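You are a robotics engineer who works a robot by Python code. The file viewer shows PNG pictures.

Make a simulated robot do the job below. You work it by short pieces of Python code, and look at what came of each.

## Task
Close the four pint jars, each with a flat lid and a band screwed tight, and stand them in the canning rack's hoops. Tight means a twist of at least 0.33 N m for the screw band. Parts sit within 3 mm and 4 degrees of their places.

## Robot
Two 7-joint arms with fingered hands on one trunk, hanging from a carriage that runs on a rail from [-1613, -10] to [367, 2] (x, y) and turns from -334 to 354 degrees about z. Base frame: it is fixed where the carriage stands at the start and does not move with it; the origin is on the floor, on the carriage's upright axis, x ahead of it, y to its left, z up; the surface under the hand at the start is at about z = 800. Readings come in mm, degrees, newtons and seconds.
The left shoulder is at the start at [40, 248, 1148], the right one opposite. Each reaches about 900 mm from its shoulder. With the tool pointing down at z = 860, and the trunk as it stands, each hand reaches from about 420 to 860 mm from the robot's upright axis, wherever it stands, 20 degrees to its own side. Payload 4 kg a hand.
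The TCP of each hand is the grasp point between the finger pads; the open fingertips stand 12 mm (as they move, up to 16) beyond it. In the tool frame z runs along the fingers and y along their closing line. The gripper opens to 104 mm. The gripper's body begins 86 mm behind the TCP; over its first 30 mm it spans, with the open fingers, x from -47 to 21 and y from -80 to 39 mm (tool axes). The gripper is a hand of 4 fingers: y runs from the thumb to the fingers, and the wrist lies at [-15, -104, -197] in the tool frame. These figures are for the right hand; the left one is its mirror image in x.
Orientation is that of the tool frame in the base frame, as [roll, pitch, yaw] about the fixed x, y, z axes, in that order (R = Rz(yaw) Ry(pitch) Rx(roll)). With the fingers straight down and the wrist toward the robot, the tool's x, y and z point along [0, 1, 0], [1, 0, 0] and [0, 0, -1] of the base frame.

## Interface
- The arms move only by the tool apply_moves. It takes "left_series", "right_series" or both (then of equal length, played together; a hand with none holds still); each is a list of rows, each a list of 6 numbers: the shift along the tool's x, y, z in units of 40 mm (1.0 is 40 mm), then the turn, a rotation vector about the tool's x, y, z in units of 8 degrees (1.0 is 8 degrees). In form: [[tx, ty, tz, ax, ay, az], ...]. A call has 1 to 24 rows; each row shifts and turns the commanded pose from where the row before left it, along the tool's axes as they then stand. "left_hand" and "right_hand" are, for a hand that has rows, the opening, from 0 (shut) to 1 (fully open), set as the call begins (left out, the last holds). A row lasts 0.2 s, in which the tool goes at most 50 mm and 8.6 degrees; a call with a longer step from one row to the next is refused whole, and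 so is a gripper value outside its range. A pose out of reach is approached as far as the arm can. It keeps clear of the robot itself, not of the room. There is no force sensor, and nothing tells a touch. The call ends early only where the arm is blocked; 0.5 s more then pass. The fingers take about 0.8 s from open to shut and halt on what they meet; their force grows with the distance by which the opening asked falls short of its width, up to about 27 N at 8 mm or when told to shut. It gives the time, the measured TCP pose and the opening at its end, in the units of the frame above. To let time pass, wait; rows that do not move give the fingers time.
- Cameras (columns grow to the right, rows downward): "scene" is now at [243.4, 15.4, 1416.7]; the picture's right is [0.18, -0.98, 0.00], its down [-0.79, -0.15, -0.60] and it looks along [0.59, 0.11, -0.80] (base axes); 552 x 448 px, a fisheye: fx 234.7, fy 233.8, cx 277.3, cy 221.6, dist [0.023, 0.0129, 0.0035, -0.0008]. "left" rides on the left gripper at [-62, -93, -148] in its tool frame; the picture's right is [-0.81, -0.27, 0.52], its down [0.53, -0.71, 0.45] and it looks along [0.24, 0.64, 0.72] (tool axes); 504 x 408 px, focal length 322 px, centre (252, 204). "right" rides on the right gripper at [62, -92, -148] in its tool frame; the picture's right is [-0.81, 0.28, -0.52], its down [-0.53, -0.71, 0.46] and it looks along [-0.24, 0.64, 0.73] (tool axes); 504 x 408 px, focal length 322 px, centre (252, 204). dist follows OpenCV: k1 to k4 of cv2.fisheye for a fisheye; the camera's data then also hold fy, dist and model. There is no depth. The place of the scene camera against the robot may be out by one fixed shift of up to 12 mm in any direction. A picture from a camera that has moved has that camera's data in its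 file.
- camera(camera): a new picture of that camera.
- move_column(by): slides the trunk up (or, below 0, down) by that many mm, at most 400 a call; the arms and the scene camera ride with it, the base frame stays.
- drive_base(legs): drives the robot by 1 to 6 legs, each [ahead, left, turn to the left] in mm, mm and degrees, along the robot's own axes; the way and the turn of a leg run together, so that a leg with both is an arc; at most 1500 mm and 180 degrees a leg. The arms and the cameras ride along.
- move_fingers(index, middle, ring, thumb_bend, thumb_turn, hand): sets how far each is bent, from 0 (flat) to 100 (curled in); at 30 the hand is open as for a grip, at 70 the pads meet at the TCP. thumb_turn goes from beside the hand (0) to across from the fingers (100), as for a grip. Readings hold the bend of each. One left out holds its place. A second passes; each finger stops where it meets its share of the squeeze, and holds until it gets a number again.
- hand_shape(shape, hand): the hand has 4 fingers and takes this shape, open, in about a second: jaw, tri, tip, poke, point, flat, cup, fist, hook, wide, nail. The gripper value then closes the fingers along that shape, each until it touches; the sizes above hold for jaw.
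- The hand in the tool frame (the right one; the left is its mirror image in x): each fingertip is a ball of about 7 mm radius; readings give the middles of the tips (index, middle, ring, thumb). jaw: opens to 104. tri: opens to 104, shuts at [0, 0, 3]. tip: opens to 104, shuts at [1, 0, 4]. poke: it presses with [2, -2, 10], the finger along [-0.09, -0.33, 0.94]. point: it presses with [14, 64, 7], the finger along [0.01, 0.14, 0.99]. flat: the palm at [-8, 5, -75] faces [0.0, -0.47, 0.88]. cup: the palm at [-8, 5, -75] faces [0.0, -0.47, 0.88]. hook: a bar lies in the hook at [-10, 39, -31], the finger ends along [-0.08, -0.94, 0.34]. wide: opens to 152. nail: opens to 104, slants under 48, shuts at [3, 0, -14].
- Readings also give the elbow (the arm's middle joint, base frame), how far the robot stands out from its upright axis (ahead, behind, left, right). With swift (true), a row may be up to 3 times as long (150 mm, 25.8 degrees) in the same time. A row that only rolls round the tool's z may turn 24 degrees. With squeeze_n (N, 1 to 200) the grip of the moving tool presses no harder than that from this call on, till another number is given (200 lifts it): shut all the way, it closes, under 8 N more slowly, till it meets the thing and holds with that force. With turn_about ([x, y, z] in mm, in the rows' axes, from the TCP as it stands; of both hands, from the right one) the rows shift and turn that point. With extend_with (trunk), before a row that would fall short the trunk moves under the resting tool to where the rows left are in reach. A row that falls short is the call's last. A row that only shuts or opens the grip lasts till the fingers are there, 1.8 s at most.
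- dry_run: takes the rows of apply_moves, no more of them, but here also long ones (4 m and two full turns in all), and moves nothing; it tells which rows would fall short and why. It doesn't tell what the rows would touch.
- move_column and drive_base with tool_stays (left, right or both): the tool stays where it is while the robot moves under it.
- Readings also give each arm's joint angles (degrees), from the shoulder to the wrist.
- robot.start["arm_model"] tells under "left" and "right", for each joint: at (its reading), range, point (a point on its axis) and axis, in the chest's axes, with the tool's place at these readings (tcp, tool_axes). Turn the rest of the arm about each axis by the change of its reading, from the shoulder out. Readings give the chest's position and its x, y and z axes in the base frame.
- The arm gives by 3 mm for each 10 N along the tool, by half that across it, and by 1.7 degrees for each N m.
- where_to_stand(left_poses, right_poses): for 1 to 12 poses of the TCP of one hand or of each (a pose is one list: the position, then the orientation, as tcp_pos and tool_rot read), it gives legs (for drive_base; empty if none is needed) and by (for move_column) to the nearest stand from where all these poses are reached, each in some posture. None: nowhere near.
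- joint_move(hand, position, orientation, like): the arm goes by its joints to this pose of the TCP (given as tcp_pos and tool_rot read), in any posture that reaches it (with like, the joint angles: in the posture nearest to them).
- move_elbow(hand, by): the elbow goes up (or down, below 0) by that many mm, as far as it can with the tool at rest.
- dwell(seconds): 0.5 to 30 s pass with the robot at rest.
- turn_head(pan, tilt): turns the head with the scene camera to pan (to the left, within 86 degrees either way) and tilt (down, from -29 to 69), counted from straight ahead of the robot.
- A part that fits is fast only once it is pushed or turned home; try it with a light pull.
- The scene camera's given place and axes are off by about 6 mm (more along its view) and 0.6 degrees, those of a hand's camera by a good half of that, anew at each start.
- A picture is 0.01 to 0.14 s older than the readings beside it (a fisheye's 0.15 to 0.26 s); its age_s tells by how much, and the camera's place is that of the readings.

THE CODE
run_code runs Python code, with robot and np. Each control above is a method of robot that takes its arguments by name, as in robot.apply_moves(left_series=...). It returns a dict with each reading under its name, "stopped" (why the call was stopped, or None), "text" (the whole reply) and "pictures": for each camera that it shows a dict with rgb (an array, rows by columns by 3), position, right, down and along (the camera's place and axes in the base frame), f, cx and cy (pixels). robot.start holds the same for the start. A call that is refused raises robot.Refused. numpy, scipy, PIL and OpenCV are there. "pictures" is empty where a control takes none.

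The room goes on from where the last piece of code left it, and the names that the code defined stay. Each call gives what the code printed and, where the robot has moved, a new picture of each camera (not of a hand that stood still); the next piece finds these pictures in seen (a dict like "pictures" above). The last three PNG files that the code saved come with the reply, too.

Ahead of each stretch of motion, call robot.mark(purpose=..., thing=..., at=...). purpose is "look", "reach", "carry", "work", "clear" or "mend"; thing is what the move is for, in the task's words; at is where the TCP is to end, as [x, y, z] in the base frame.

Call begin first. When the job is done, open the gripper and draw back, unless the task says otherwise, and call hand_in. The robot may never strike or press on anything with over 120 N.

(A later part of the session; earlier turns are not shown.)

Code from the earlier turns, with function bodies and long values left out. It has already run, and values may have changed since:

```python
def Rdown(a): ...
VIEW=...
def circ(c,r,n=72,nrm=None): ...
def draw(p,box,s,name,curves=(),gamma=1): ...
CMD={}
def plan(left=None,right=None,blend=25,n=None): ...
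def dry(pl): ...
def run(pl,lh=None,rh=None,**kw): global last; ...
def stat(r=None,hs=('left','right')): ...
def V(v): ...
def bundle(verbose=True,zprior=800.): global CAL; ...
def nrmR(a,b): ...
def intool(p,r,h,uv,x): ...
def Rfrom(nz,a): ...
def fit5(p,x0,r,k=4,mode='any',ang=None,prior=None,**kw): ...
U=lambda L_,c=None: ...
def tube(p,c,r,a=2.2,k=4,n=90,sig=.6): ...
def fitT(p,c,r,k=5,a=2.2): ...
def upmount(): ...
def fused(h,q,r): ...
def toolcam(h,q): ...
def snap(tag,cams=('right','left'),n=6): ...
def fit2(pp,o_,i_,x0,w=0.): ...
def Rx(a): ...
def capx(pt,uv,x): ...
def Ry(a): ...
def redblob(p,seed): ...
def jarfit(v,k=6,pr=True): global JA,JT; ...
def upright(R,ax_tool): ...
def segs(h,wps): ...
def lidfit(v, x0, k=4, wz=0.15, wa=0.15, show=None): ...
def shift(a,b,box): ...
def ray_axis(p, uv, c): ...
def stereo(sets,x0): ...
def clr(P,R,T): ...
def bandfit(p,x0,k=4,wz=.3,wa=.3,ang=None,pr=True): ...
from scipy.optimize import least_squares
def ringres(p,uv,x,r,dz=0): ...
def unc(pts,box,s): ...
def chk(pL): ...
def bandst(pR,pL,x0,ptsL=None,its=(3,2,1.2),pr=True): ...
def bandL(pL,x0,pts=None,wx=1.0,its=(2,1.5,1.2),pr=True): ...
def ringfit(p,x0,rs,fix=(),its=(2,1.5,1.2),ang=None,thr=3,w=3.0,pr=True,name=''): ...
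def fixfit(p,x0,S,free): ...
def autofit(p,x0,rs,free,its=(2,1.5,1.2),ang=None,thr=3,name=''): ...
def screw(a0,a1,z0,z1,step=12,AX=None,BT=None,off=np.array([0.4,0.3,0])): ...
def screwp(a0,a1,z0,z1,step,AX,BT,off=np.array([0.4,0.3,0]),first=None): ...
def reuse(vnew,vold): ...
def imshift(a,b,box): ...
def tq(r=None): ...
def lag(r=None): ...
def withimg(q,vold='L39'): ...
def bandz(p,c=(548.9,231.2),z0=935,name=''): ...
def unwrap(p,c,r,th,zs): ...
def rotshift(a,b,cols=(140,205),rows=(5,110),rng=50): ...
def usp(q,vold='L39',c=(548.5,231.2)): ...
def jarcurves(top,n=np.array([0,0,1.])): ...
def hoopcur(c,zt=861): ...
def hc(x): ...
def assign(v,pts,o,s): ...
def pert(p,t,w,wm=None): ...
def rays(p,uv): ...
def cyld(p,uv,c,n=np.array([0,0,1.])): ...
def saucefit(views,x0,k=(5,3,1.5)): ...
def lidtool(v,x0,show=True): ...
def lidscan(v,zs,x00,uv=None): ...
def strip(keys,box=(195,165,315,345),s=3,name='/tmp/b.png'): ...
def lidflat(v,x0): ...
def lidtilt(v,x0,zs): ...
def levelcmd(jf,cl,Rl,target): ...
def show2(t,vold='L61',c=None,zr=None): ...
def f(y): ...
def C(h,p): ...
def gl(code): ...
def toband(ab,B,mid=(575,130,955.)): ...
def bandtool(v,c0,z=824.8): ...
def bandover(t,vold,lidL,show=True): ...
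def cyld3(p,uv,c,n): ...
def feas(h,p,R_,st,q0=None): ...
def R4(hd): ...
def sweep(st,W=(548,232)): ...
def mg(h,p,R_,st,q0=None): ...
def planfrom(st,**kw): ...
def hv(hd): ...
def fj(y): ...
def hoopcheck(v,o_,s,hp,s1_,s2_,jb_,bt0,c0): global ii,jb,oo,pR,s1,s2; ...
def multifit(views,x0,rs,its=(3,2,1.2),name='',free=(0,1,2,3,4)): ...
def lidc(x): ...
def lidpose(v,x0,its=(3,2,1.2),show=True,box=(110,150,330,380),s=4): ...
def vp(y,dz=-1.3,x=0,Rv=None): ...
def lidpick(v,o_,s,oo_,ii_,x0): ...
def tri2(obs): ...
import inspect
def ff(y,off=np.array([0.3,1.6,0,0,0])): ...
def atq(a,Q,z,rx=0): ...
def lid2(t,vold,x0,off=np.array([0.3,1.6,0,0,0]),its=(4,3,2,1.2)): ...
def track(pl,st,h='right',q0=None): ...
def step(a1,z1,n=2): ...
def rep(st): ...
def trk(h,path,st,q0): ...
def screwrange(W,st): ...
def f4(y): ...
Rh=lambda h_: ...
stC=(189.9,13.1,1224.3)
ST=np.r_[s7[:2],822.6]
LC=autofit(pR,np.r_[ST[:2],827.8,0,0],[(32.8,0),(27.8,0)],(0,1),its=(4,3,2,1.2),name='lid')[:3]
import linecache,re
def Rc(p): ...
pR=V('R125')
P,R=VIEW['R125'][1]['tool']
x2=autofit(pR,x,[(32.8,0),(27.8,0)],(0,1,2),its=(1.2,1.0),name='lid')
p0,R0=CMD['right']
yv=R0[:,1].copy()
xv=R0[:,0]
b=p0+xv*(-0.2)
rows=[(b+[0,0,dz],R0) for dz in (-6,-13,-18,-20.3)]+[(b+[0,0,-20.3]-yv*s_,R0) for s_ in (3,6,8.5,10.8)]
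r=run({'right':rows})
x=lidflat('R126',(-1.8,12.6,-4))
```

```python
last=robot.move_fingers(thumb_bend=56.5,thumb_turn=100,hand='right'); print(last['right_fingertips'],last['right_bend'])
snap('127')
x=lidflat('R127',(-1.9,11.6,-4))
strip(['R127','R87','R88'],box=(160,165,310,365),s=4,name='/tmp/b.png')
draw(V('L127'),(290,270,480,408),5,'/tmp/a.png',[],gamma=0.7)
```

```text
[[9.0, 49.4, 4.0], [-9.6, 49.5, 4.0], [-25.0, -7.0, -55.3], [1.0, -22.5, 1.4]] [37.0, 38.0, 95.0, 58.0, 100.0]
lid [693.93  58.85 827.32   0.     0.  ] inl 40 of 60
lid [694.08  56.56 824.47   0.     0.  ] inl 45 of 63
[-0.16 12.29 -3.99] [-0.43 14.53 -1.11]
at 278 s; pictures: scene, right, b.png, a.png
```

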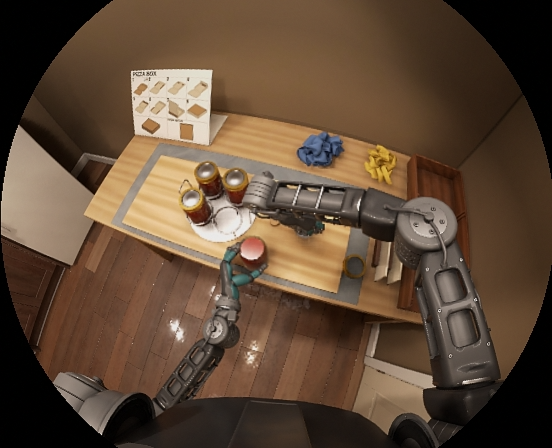

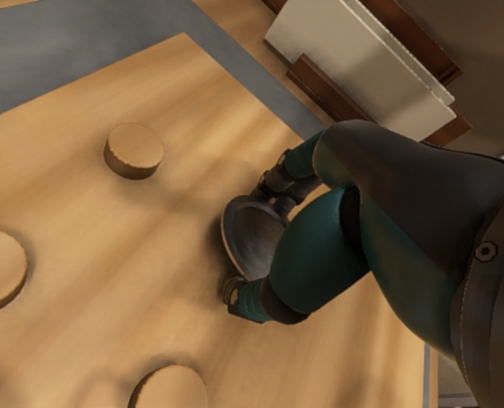

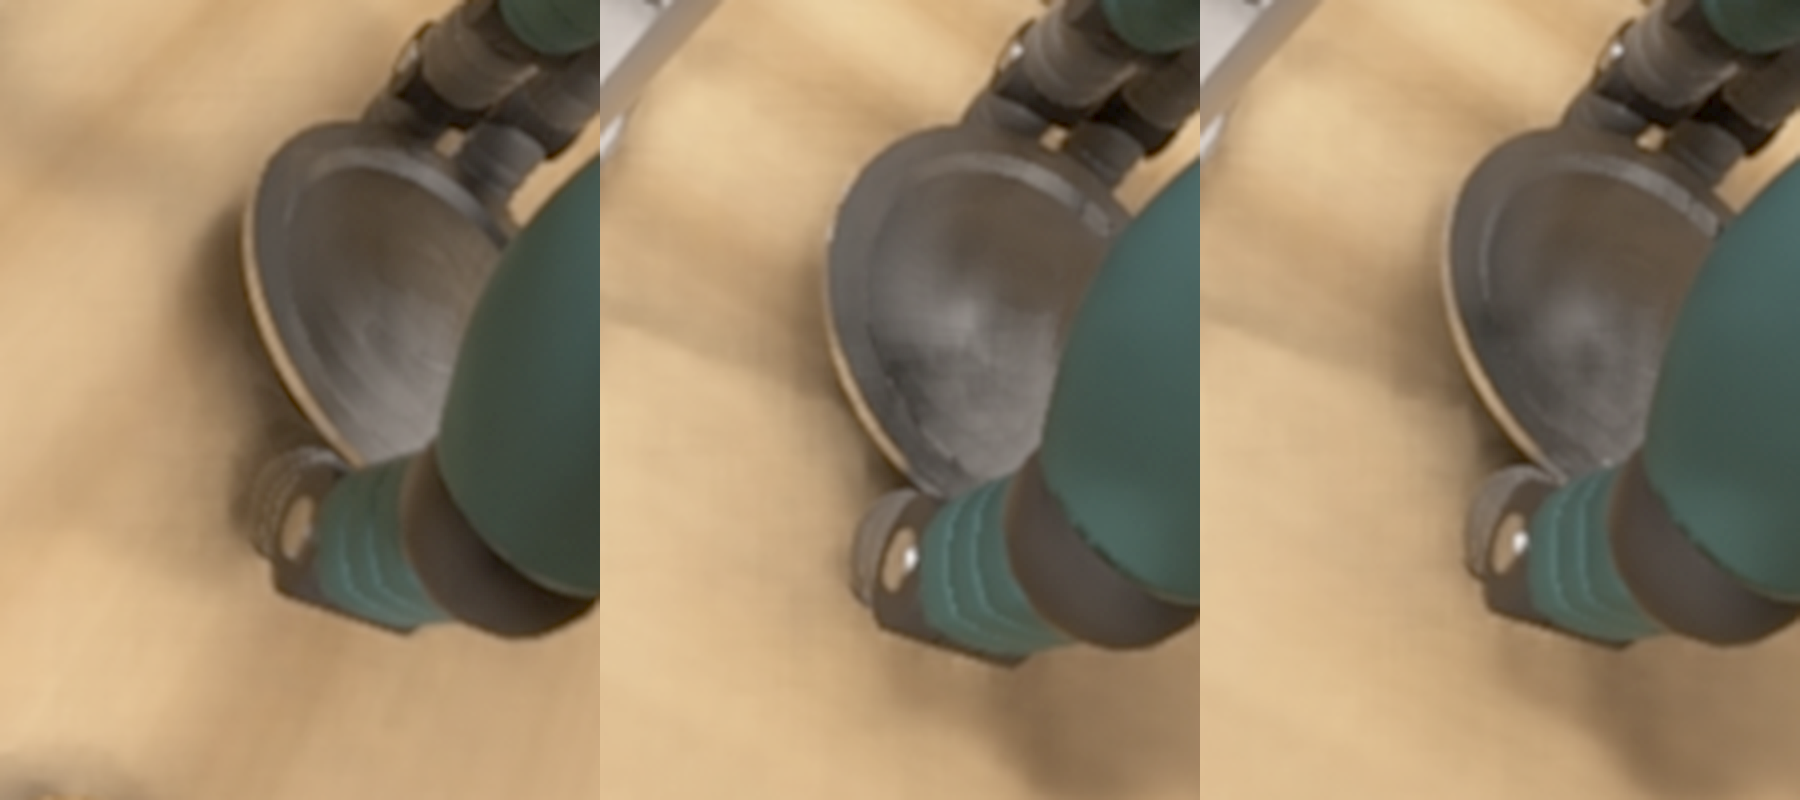

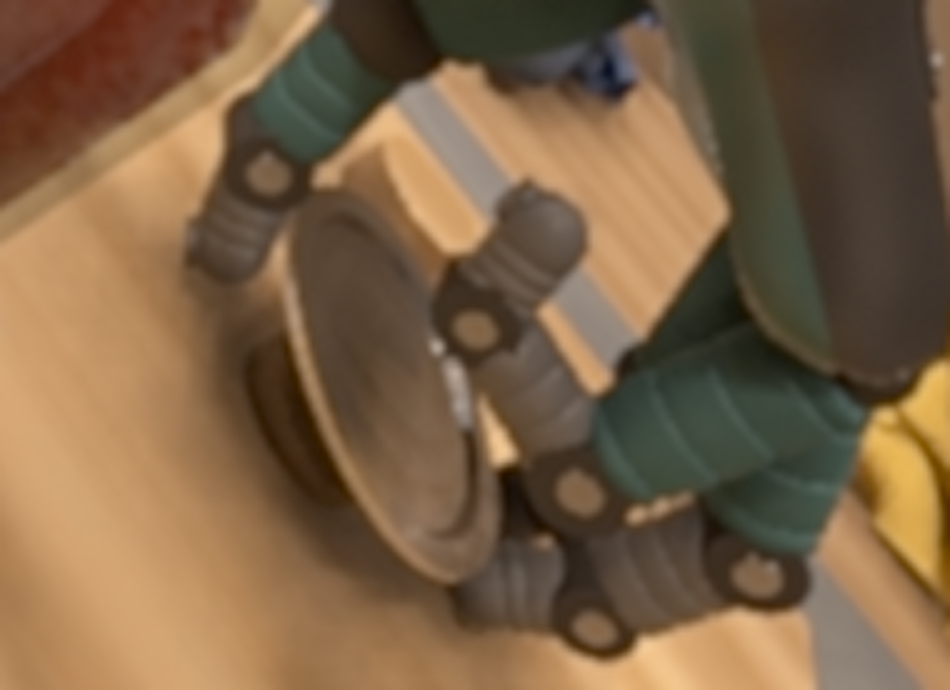

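```python
pR=V('R127'); pL=reuse('L127','L121'); P,R=VIEW['R127'][1]['tool']
Lp=unc([(300,205),(330,190),(365,205),(400,245),(293,250),(300,320),(325,400),(365,485),(410,550),(450,578),(485,560),(498,510)],(290,270),5)
Rp=unc([(330,122),(290,135),(262,170),(252,220),(262,290),(295,370),(345,445),(400,135),(450,165),(500,215)],(160,165),4)
# frame offset from the flat lid a moment ago
xR=autofit(V('R126'),np.r_[692,59.2,827.4,0,0],[(32.8,0),(27.8,0)],(0,1),name='R flat')
p126=reuse('L126','L121')
L126=unc([(248,240),(260,213),(290,210),(330,232),(380,285),(250,290),(280,370),(330,460),(390,530),(450,572),(485,570),(503,540),(497,480)],(290,270),5)
xL,fun=fixfit(p126,xR,[(L126,32.8,0)],(0,1,2)); print(xL,np.round(fun,1)); off=xR-xL
o=least_squares(lambda y:np.r_[ringres(pL,Lp,y-off,32.8),ringres(pR,Rp,y,32.8)],np.r_[692,58,831,10,0],loss='cauchy',f_scale=.7); x=o.x; print(x,np.round(o.fun,1))
x=autofit(pR,x,[(32.8,0),(27.8,0)],(0,1,3,4),its=(1.5,1.2),name='R')
print('tool',R.T@(x[:3]-P),np.degrees(R.T@nrmR(x[3],x[4])[:,2]))
n_=nrmR(x[3],x[4])
draw(pR,(190,165,310,325),6,'/tmp/b.png',[circ(x[:3],32.8,nrm=n_),circ(x[:3],27.8,nrm=n_)],gamma=0.6)
draw(pL,(310,280,420,400),7,'/tmp/a.png',[circ(x[:3]-off[:3],32.8,nrm=n_)],gamma=0.7)
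strip(['R127','R58','R60','R89'],box=(190,165,310,335),s=4,name='/tmp/c.png')
```

```text
R flat [692.03  59.18 827.4    0.     0.  ] inl 101 of 110
[686.12  61.87 830.1    0.     0.  ] [-0.1 -0.   0.9  1.3  2.1 -0.3  0.2 -0.   0.1 -0.1  0.2 -0.2 -0.1]
[692.27  58.23 831.25  11.13  -2.59] [-0.3  1.   0.4  0.5 -0.1 -0.2  0.2  0.4  0.2  0.3  0.4 -0.6 -0.4 -0.6  0.   0.8  1.3  1.  -0.5  0.   0.5  1.5]
R [692.17  57.78 831.25  10.68  -3.58] inl 90 of 95
tool [-2.08 13.09 -7.92] [ -5.21  10.59 -56.07]
at 278 s; pictures: b.png, a.png, c.png
```

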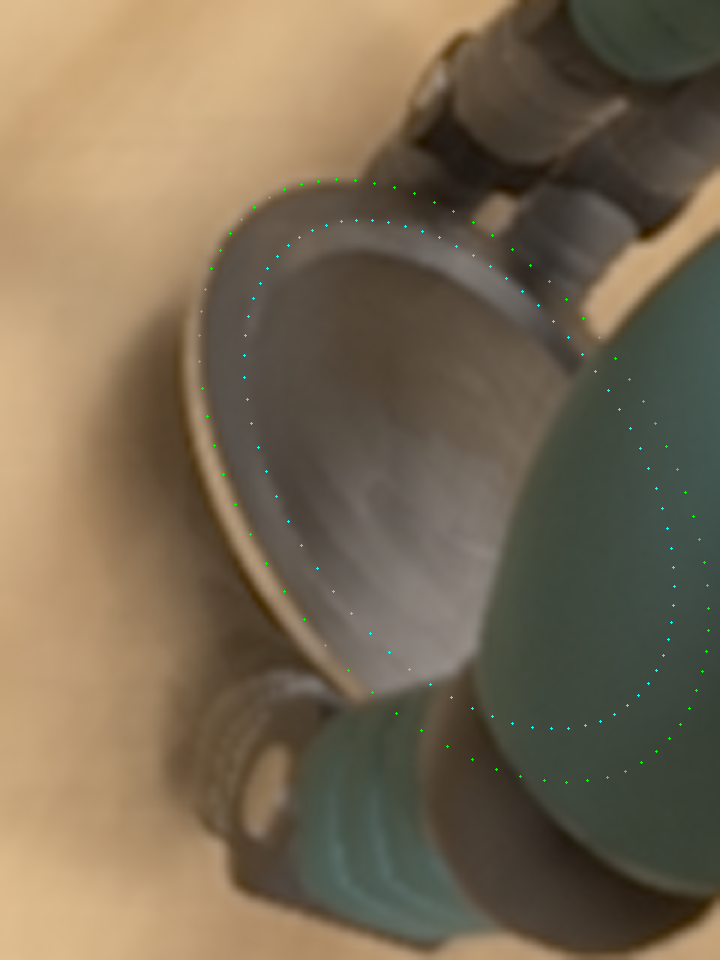

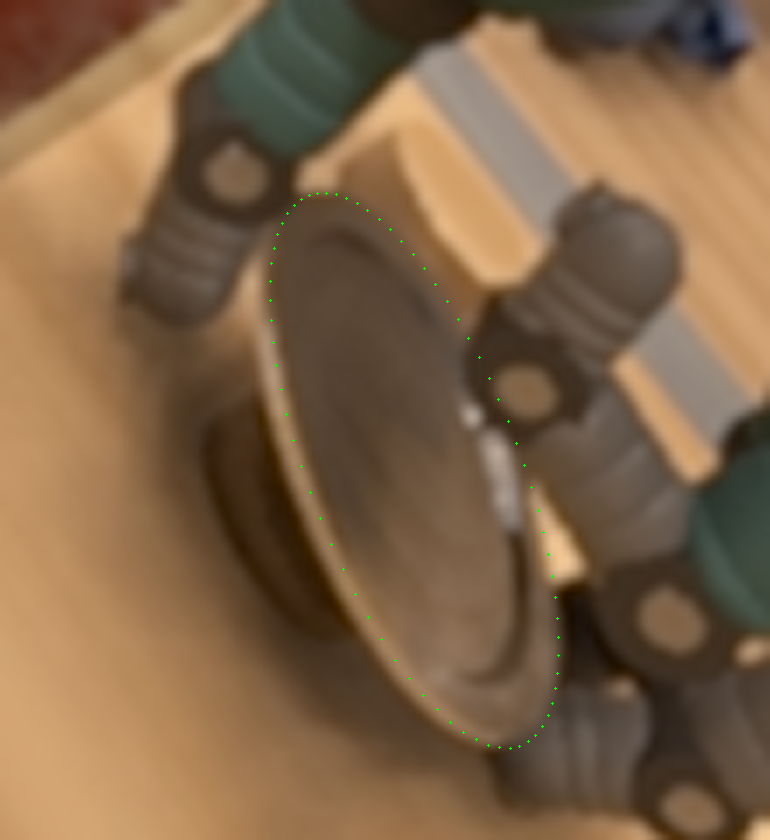

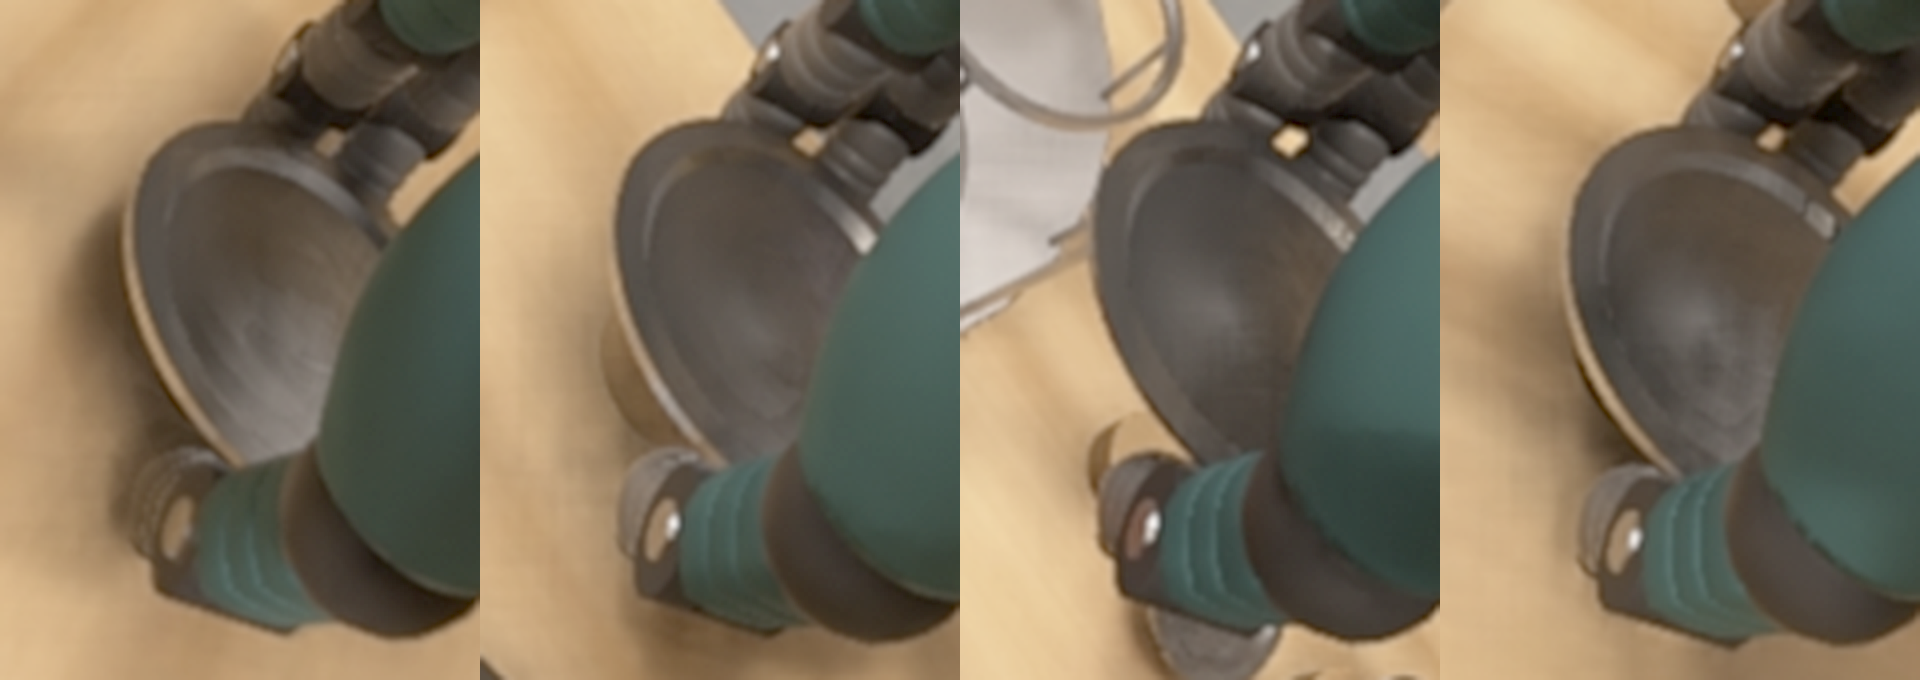

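```python
p0,R0=CMD['right']
robot.mark(purpose='carry',thing='flat lid for jar 4',at=[float(v) for v in p0+[0,0,8]])
r=run({'right':[(p0+[0,0,2.5],R0),(p0+[0,0,5.5],R0@Ry(-0.7)),(p0+[0,0,8.5],R0@Ry(-1.5))]}); stat(r,['right'])
snap('128')
strip(['R127','R128','R58'],box=(190,165,310,335),s=4,name='/tmp/c.png')
draw(V('L128'),(290,270,480,408),5,'/tmp/a.png',[],gamma=0.7)
jf=jarfit('L128')
```

```text
t 278.6 stopped None chest [189.9, 1.0, 1224.6]
right pos [692.6  72.7 831.6] rot [179.0, 1.3, 10.1] err [ 2.24  0.14 -0.1 ] [-0.16 -0.23  0.13] w 55.6
   q [81.2, 1.9, -111.0, 69.9, -100.9, 103.9, -16.8] elbow [593.3, -142.7, 1165.1]
   tips [[9.0, 49.4, 4.0], [-9.6, 49.5, 4.0], [-25.0, -7.0, -55.3], [2.2, -20.8, 1.2]] bend [37.0, 38.0, 95.0, 56.0, 99.0]
L128 sauce tool [-53.12   1.51  -8.88] axis [-55.41  -0.36 -14.57] n 58 /60 | world [558.45 169.22 918.79] tilt deg [-0.06  0.  ]
at 279 s; pictures: scene, right, c.png, a.png
```

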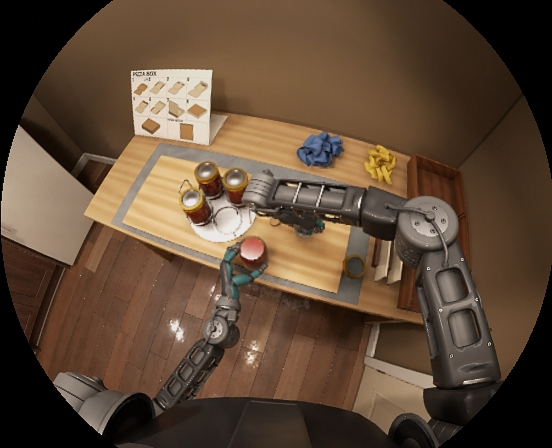

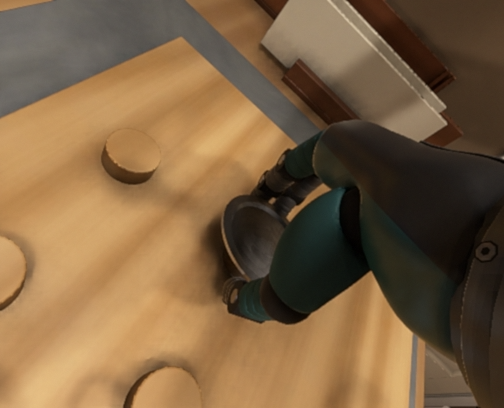

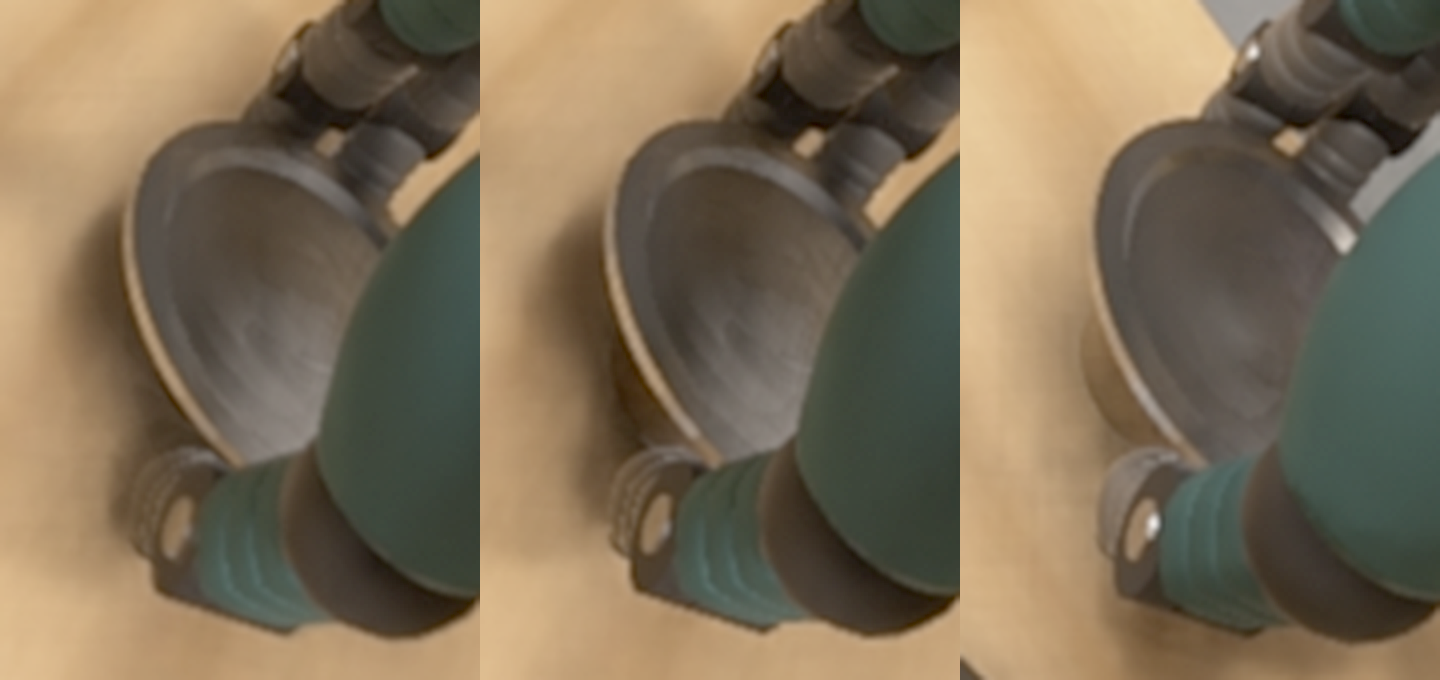

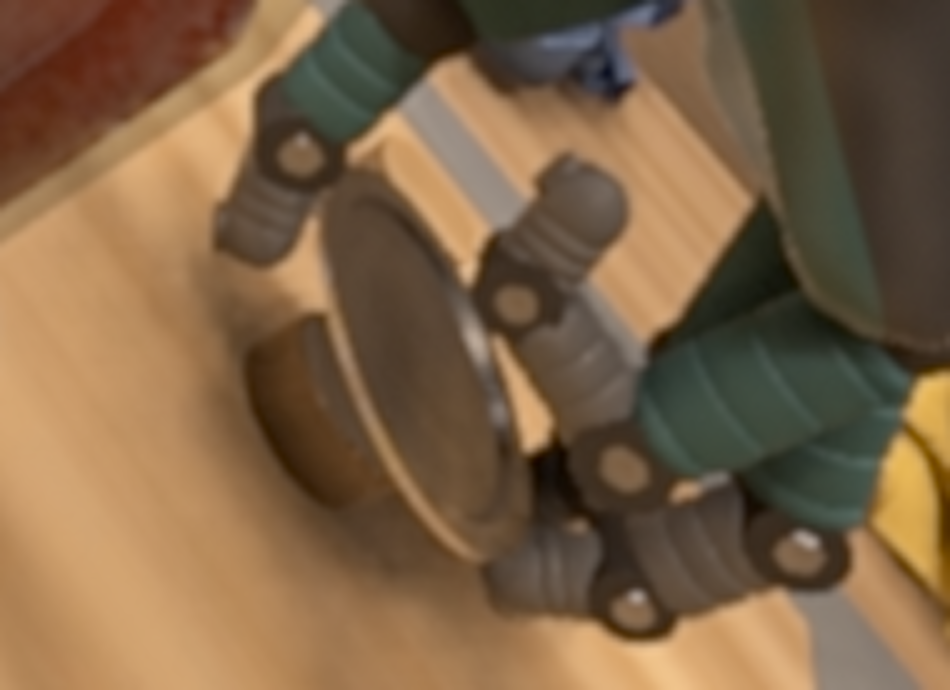

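```python
js=np.r_[558.1,169.2,918.9,0,0]
p0,R0=CMD['right']; aP=-50
Rh=Rdown(aP)@Ry(-4.5)
ph=np.array([558+14,169-12,975.])-Rh@np.array([-2,13,-8])
pl=plan(right=[(p0+[-4,4,50],Rdown(-78)@Ry(-4.5)),(np.array([650,110,960.]),Rdown(-66)@Ry(-4.5)),(np.r_[ph[:2]+[22,-16],982],Rdown(-54)@Ry(-4.5)),(ph,Rh)],n=16,blend=45)
print(dry(pl)); track(pl,stC)
robot.mark(purpose='carry',thing='flat lid onto jar 4',at=[float(v) for v in ph])
r=run(pl); stat(r)
snap('129')
pR=V('R129'); pL=reuse('L129','L128')
draw(pL,(200,50,490,330),3,'/tmp/a.png',[circ(js[:3],28.8),circ(js[:3]+[0,0,12.2],33.1)],gamma=0.6)
draw(pR,(100,160,330,380),4,'/tmp/b.png',[circ(js[:3]+[0,0,12.2],33.1),circ(js[:3],28.8),circ(np.r_[js[:2],812],37)],gamma=0.6)
strip(['R128','R129','R60'],box=(190,165,310,335),s=4,name='/tmp/c.png')
```

```text
every row is in reach
right fingertips at the last pose, as now bent (base frame): [[604.0, 134.0, 962.0], [590.0, 123.0, 963.0], [546.0, 159.0, 1023.0], [555.0, 184.0, 964.0]]
  q [ 108.  -13. -114.   88.  -80.   99.  -25.] err 0.1 0.1 elbow [ 553.  -68. 1311.] min y -125 margin 10
t 282.3 stopped None chest [190.1, 1.0, 1223.2]
left pos [552.8 170.1 865.5] rot [-179.2, 75.3, 151.4] err [-0.93  1.21  0.52] [0.14 0.26 0.23] w 69.2
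   q [-36.3, 13.0, -26.2, 125.0, -73.8, -25.5, 152.5] elbow [-2.0, 272.9, 952.8]
   tips [[-6.0, 48.6, 6.6], [11.4, 45.3, 4.9], [28.4, 44.0, 0.4], [-0.4, -41.1, 3.2]] bend [36.0, 40.0, 42.0, 49.0, 99.0]
right pos [565.9 166.1 967. ] rot [179.8, 4.4, 39.8] err [ 1.21 -1.74  0.13] [-0.09 -0.2  -0.18] w 55.5
   q [92.7, -7.5, -101.1, 88.4, -97.4, 114.7, -24.3] elbow [577.5, -89.9, 1230.5]
   tips [[9.0, 49.4, 4.0], [-9.6, 49.5, 4.0], [-25.0, -7.0, -55.3], [2.2, -20.8, 1.2]] bend [37.0, 38.0, 95.0, 56.0, 99.0]
at 282 s; pictures: scene, right, a.png, b.png, c.png
```

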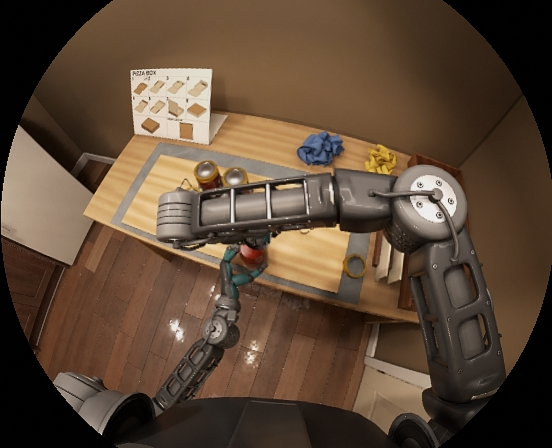

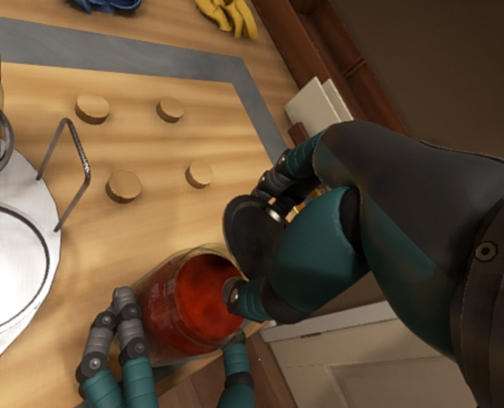

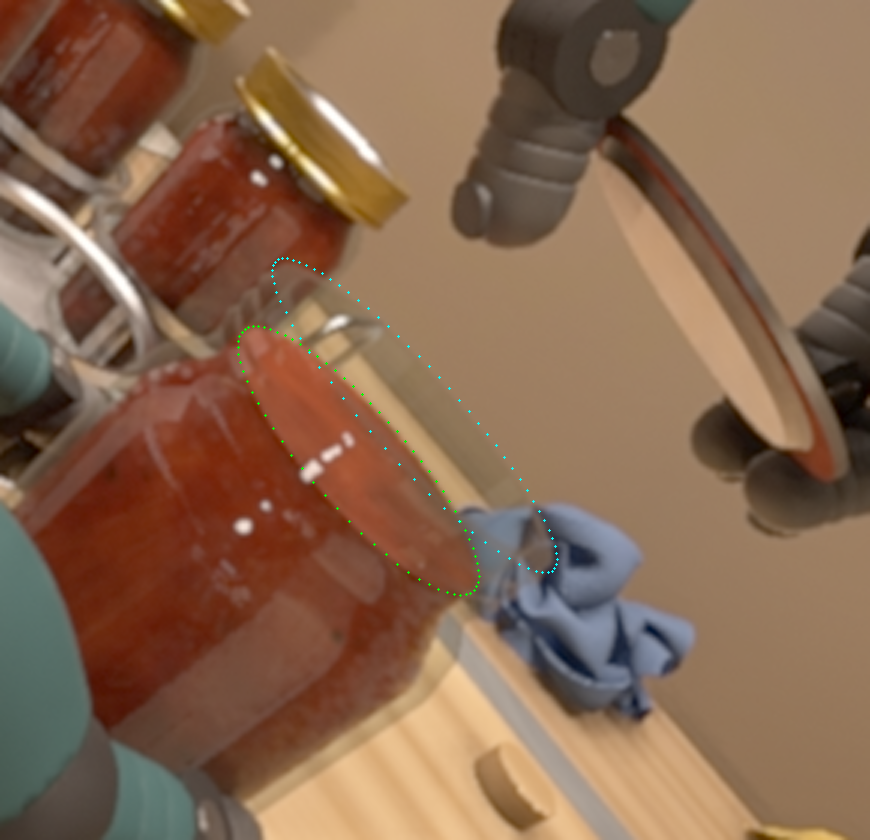

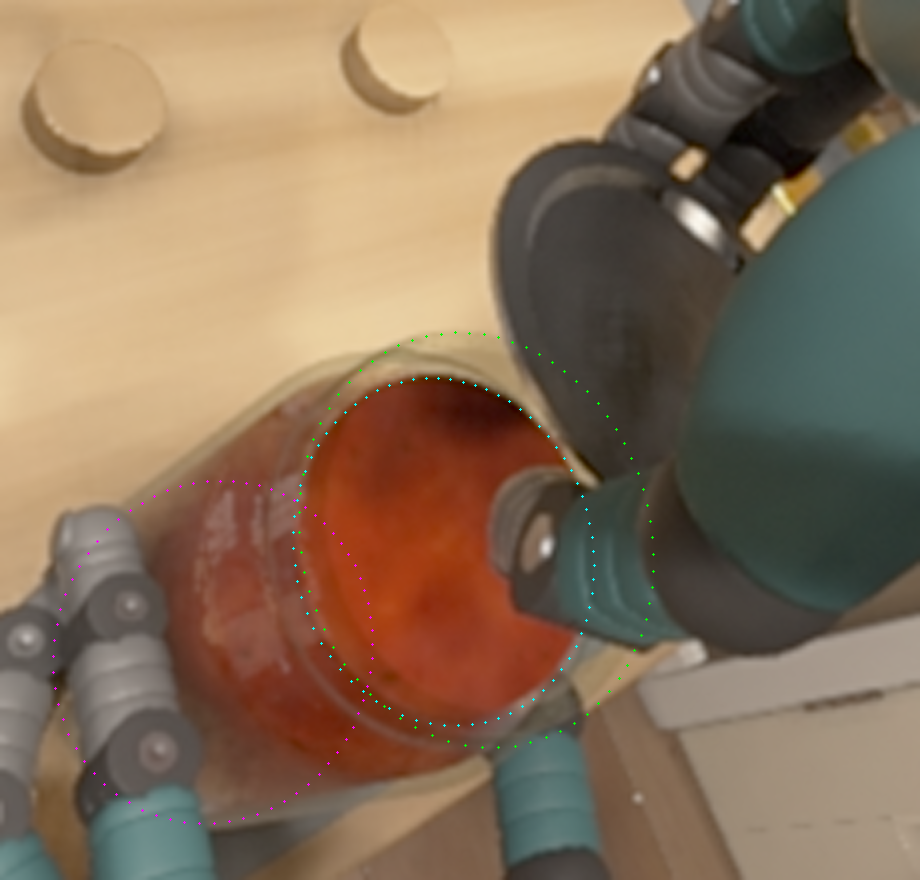

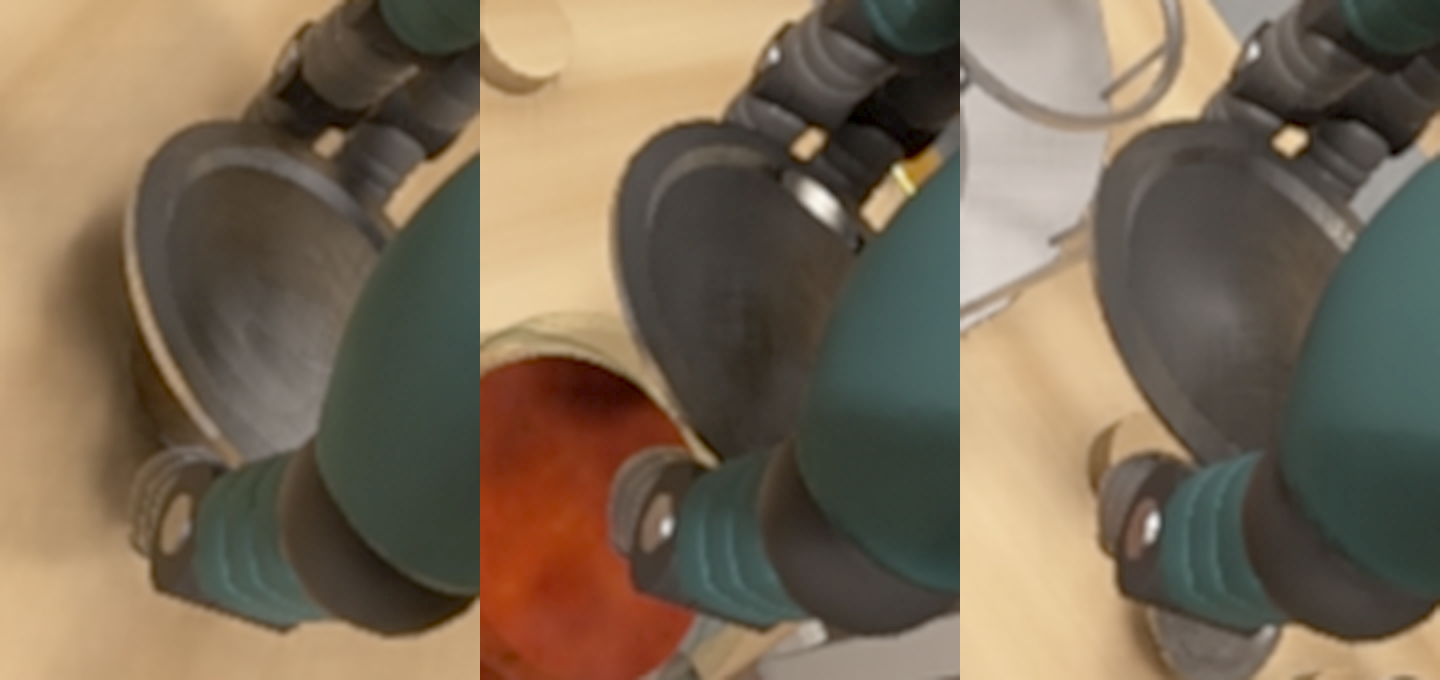

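```python
P,R=VIEW['R129'][1]['tool']
sp=unc([(440,375),(480,382),(520,405),(550,440),(400,378),(360,396),(570,650),(545,690),(505,718)],(100,160),4)
xs,fun=fixfit(pR,js,[(sp,28.8,0)],(0,1)); print(xs,np.round(fun,1))
xs=autofit(pR,xs,[(28.8,0)],(0,1),its=(1.5,1.2),name='sauce R')
xsl=autofit(pL,js,[(28.8,0)],(0,1,2),its=(2,1.2),name='sauce L')
Lp=unc([(618,114),(650,140),(700,200),(750,270),(800,350),(835,420),(848,465)],(200,50),3)
x0=np.r_[P+R@np.array([-2,13,-8]),0,0]; n0=R@np.array([-0.12,0.18,-1]); x0[3]=-np.degrees(n0[1]); x0[4]=np.degrees(n0[0])
Rp=unc([(590,141),(550,148),(515,180),(499,230),(503,295),(530,370),(570,440),(595,473),(640,152)],(100,160),4)
off=np.r_[xs[:2]-js[:2],0,0,0]
o=least_squares(lambda y:np.r_[ringres(pL,Lp,y-off,32.8),ringres(pR,Rp,y,32.8)],x0,loss='cauchy',f_scale=.7); x=o.x; print(x,np.round(o.fun,1))
x=autofit(pR,x,[(32.8,0),(27.8,0)],(0,1,3,4),its=(1.5,1.2),name='R')
print('tool',R.T@(x[:3]-P),np.degrees(R.T@nrmR(x[3],x[4])[:,2]))
n_=nrmR(x[3],x[4])
draw(pR,(150,165,320,360),5,'/tmp/b.png',[circ(x[:3],32.8,nrm=n_),circ(x[:3],27.8,nrm=n_),circ(xs[:3],28.8),circ(xs[:3]+[0,0,12.2],33.1)],gamma=0.6)
draw(pL,(340,60,504,240),5,'/tmp/a.png',[circ(x[:3]-off[:3],32.8,nrm=n_)],gamma=0.7)
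```

```text
[558.77 168.95 918.9    0.     0.  ] [ 0.2 -0.3 -0.2  0.7 -0.  -0.   0.1 -1.2 -1.8]
sauce R [558.89 168.4  918.9    0.     0.  ] inl 69 of 97
sauce L [558.96 169.27 918.62   0.     0.  ] inl 103 of 110
[573.39 154.3  974.4    9.54   4.74] [-0.3  0.2  0.   0.   0.2 -0.  -0.2  0.  -0.2 -0.1  0.   0.2  0.6 -0.1 -0.8 -0. ]
R [573.79 155.08 974.4    8.51   4.13] inl 85 of 102
tool [-2.01 13.42 -6.59] [ -6.65   9.39 -56.13]
at 282 s; pictures: b.png, a.png
```

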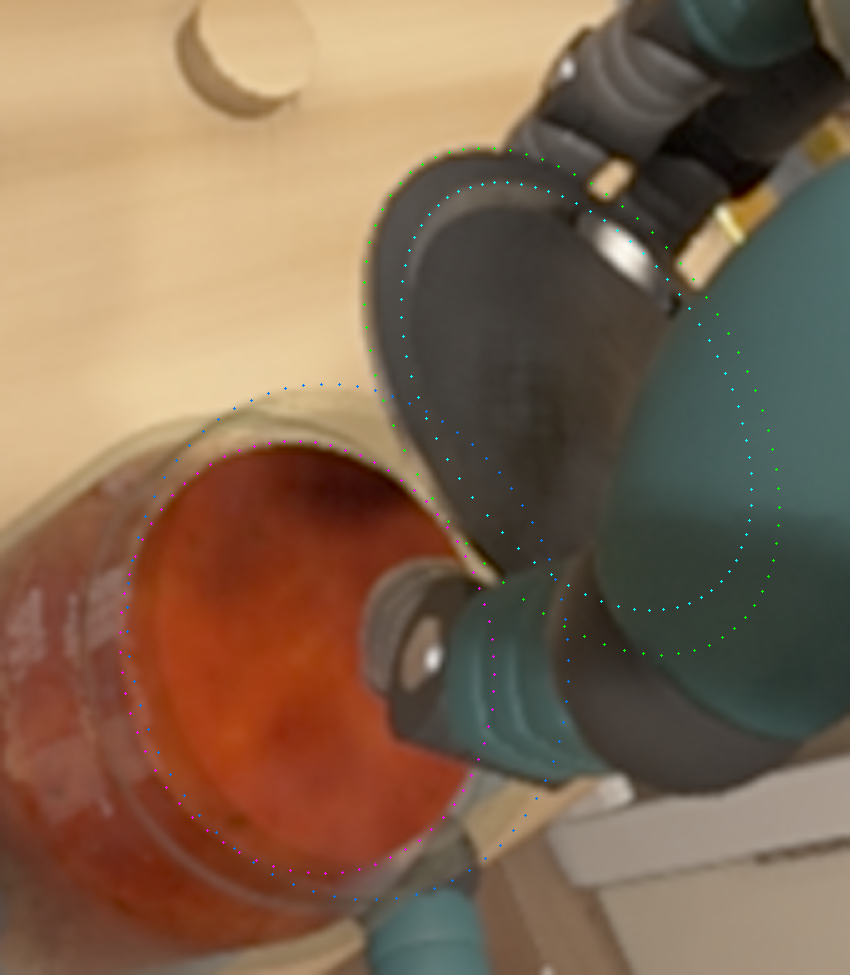

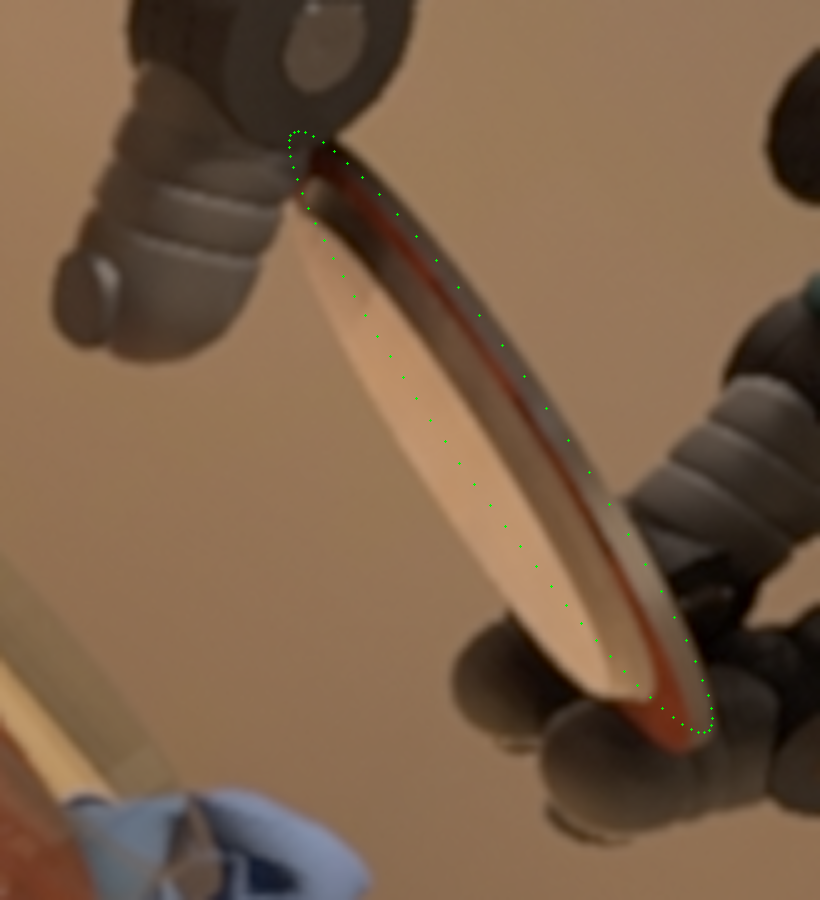

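```python
JR=np.array([558.8,168.8]); RIMZ=931.1
Rt=Rdown(aP)@Ry(-5.5)@Rx(9)
Q=np.array([-1.3,10.2,3.6]); T=np.array([2.0,-21.5,12.3])
pt=np.r_[JR,0]-Rt@Q; pt[2]=RIMZ+1.2-(Rt@T)[2]
err=P-CMD['right'][0]; print(pt,err); err=np.r_[err[:2]*0.8,0.3]
pl=plan(right=[(pt-err+[0,0,9],Rt),(pt-err,Rt)],n=6); print(dry(pl))
robot.mark(purpose='carry',thing='flat lid onto jar 4',at=[float(v) for v in pt])
r=run(pl); stat(r,['right'])
snap('130')
pL=reuse('L130','L128'); pR=V('R130'); P,R=VIEW['R130'][1]['tool']
print('axis in tool',R.T@(np.r_[JR,P[2]-5.2]-P))
draw(pL,(230,80,450,300),4,'/tmp/a.png',[circ(js[:3]+[0,0,12.2],33.1)],gamma=0.6)
draw(pR,(160,160,330,350),5,'/tmp/b.png',[circ(np.r_[JR,RIMZ],33.1)],gamma=0.6)
strip(['R130','R62','R92'],box=(170,170,310,350),s=4,name='/tmp/c.png')
```

```text
[554.06 177.24 941.24] [ 1.66 -1.53  0.74]
every row is in reach
right fingertips at the last pose, as now bent (base frame): [[590.0, 146.0, 928.0], [577.0, 134.0, 930.0], [540.0, 163.0, 998.0], [543.0, 195.0, 942.0]]
t 284.1 stopped None chest [190.1, 1.0, 1223.1]
right pos [554.9 176.9 940. ] rot [-171.2, 5.4, 40.1] err [ 2.17 -1.56 -0.94] [-0.09 -0.2   0.12] w 55.5
   q [88.9, -4.8, -99.7, 89.4, -97.4, 108.4, -24.5] elbow [585.7, -103.5, 1211.9]
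   tips [[9.0, 49.4, 4.0], [-9.6, 49.5, 4.0], [-25.0, -7.0, -55.3], [2.2, -20.8, 1.2]] bend [37.0, 38.0, 95.0, 56.0, 99.0]
axis in tool [-1.56 10.14  3.88]
at 284 s; pictures: scene, right, a.png, b.png, c.png
```

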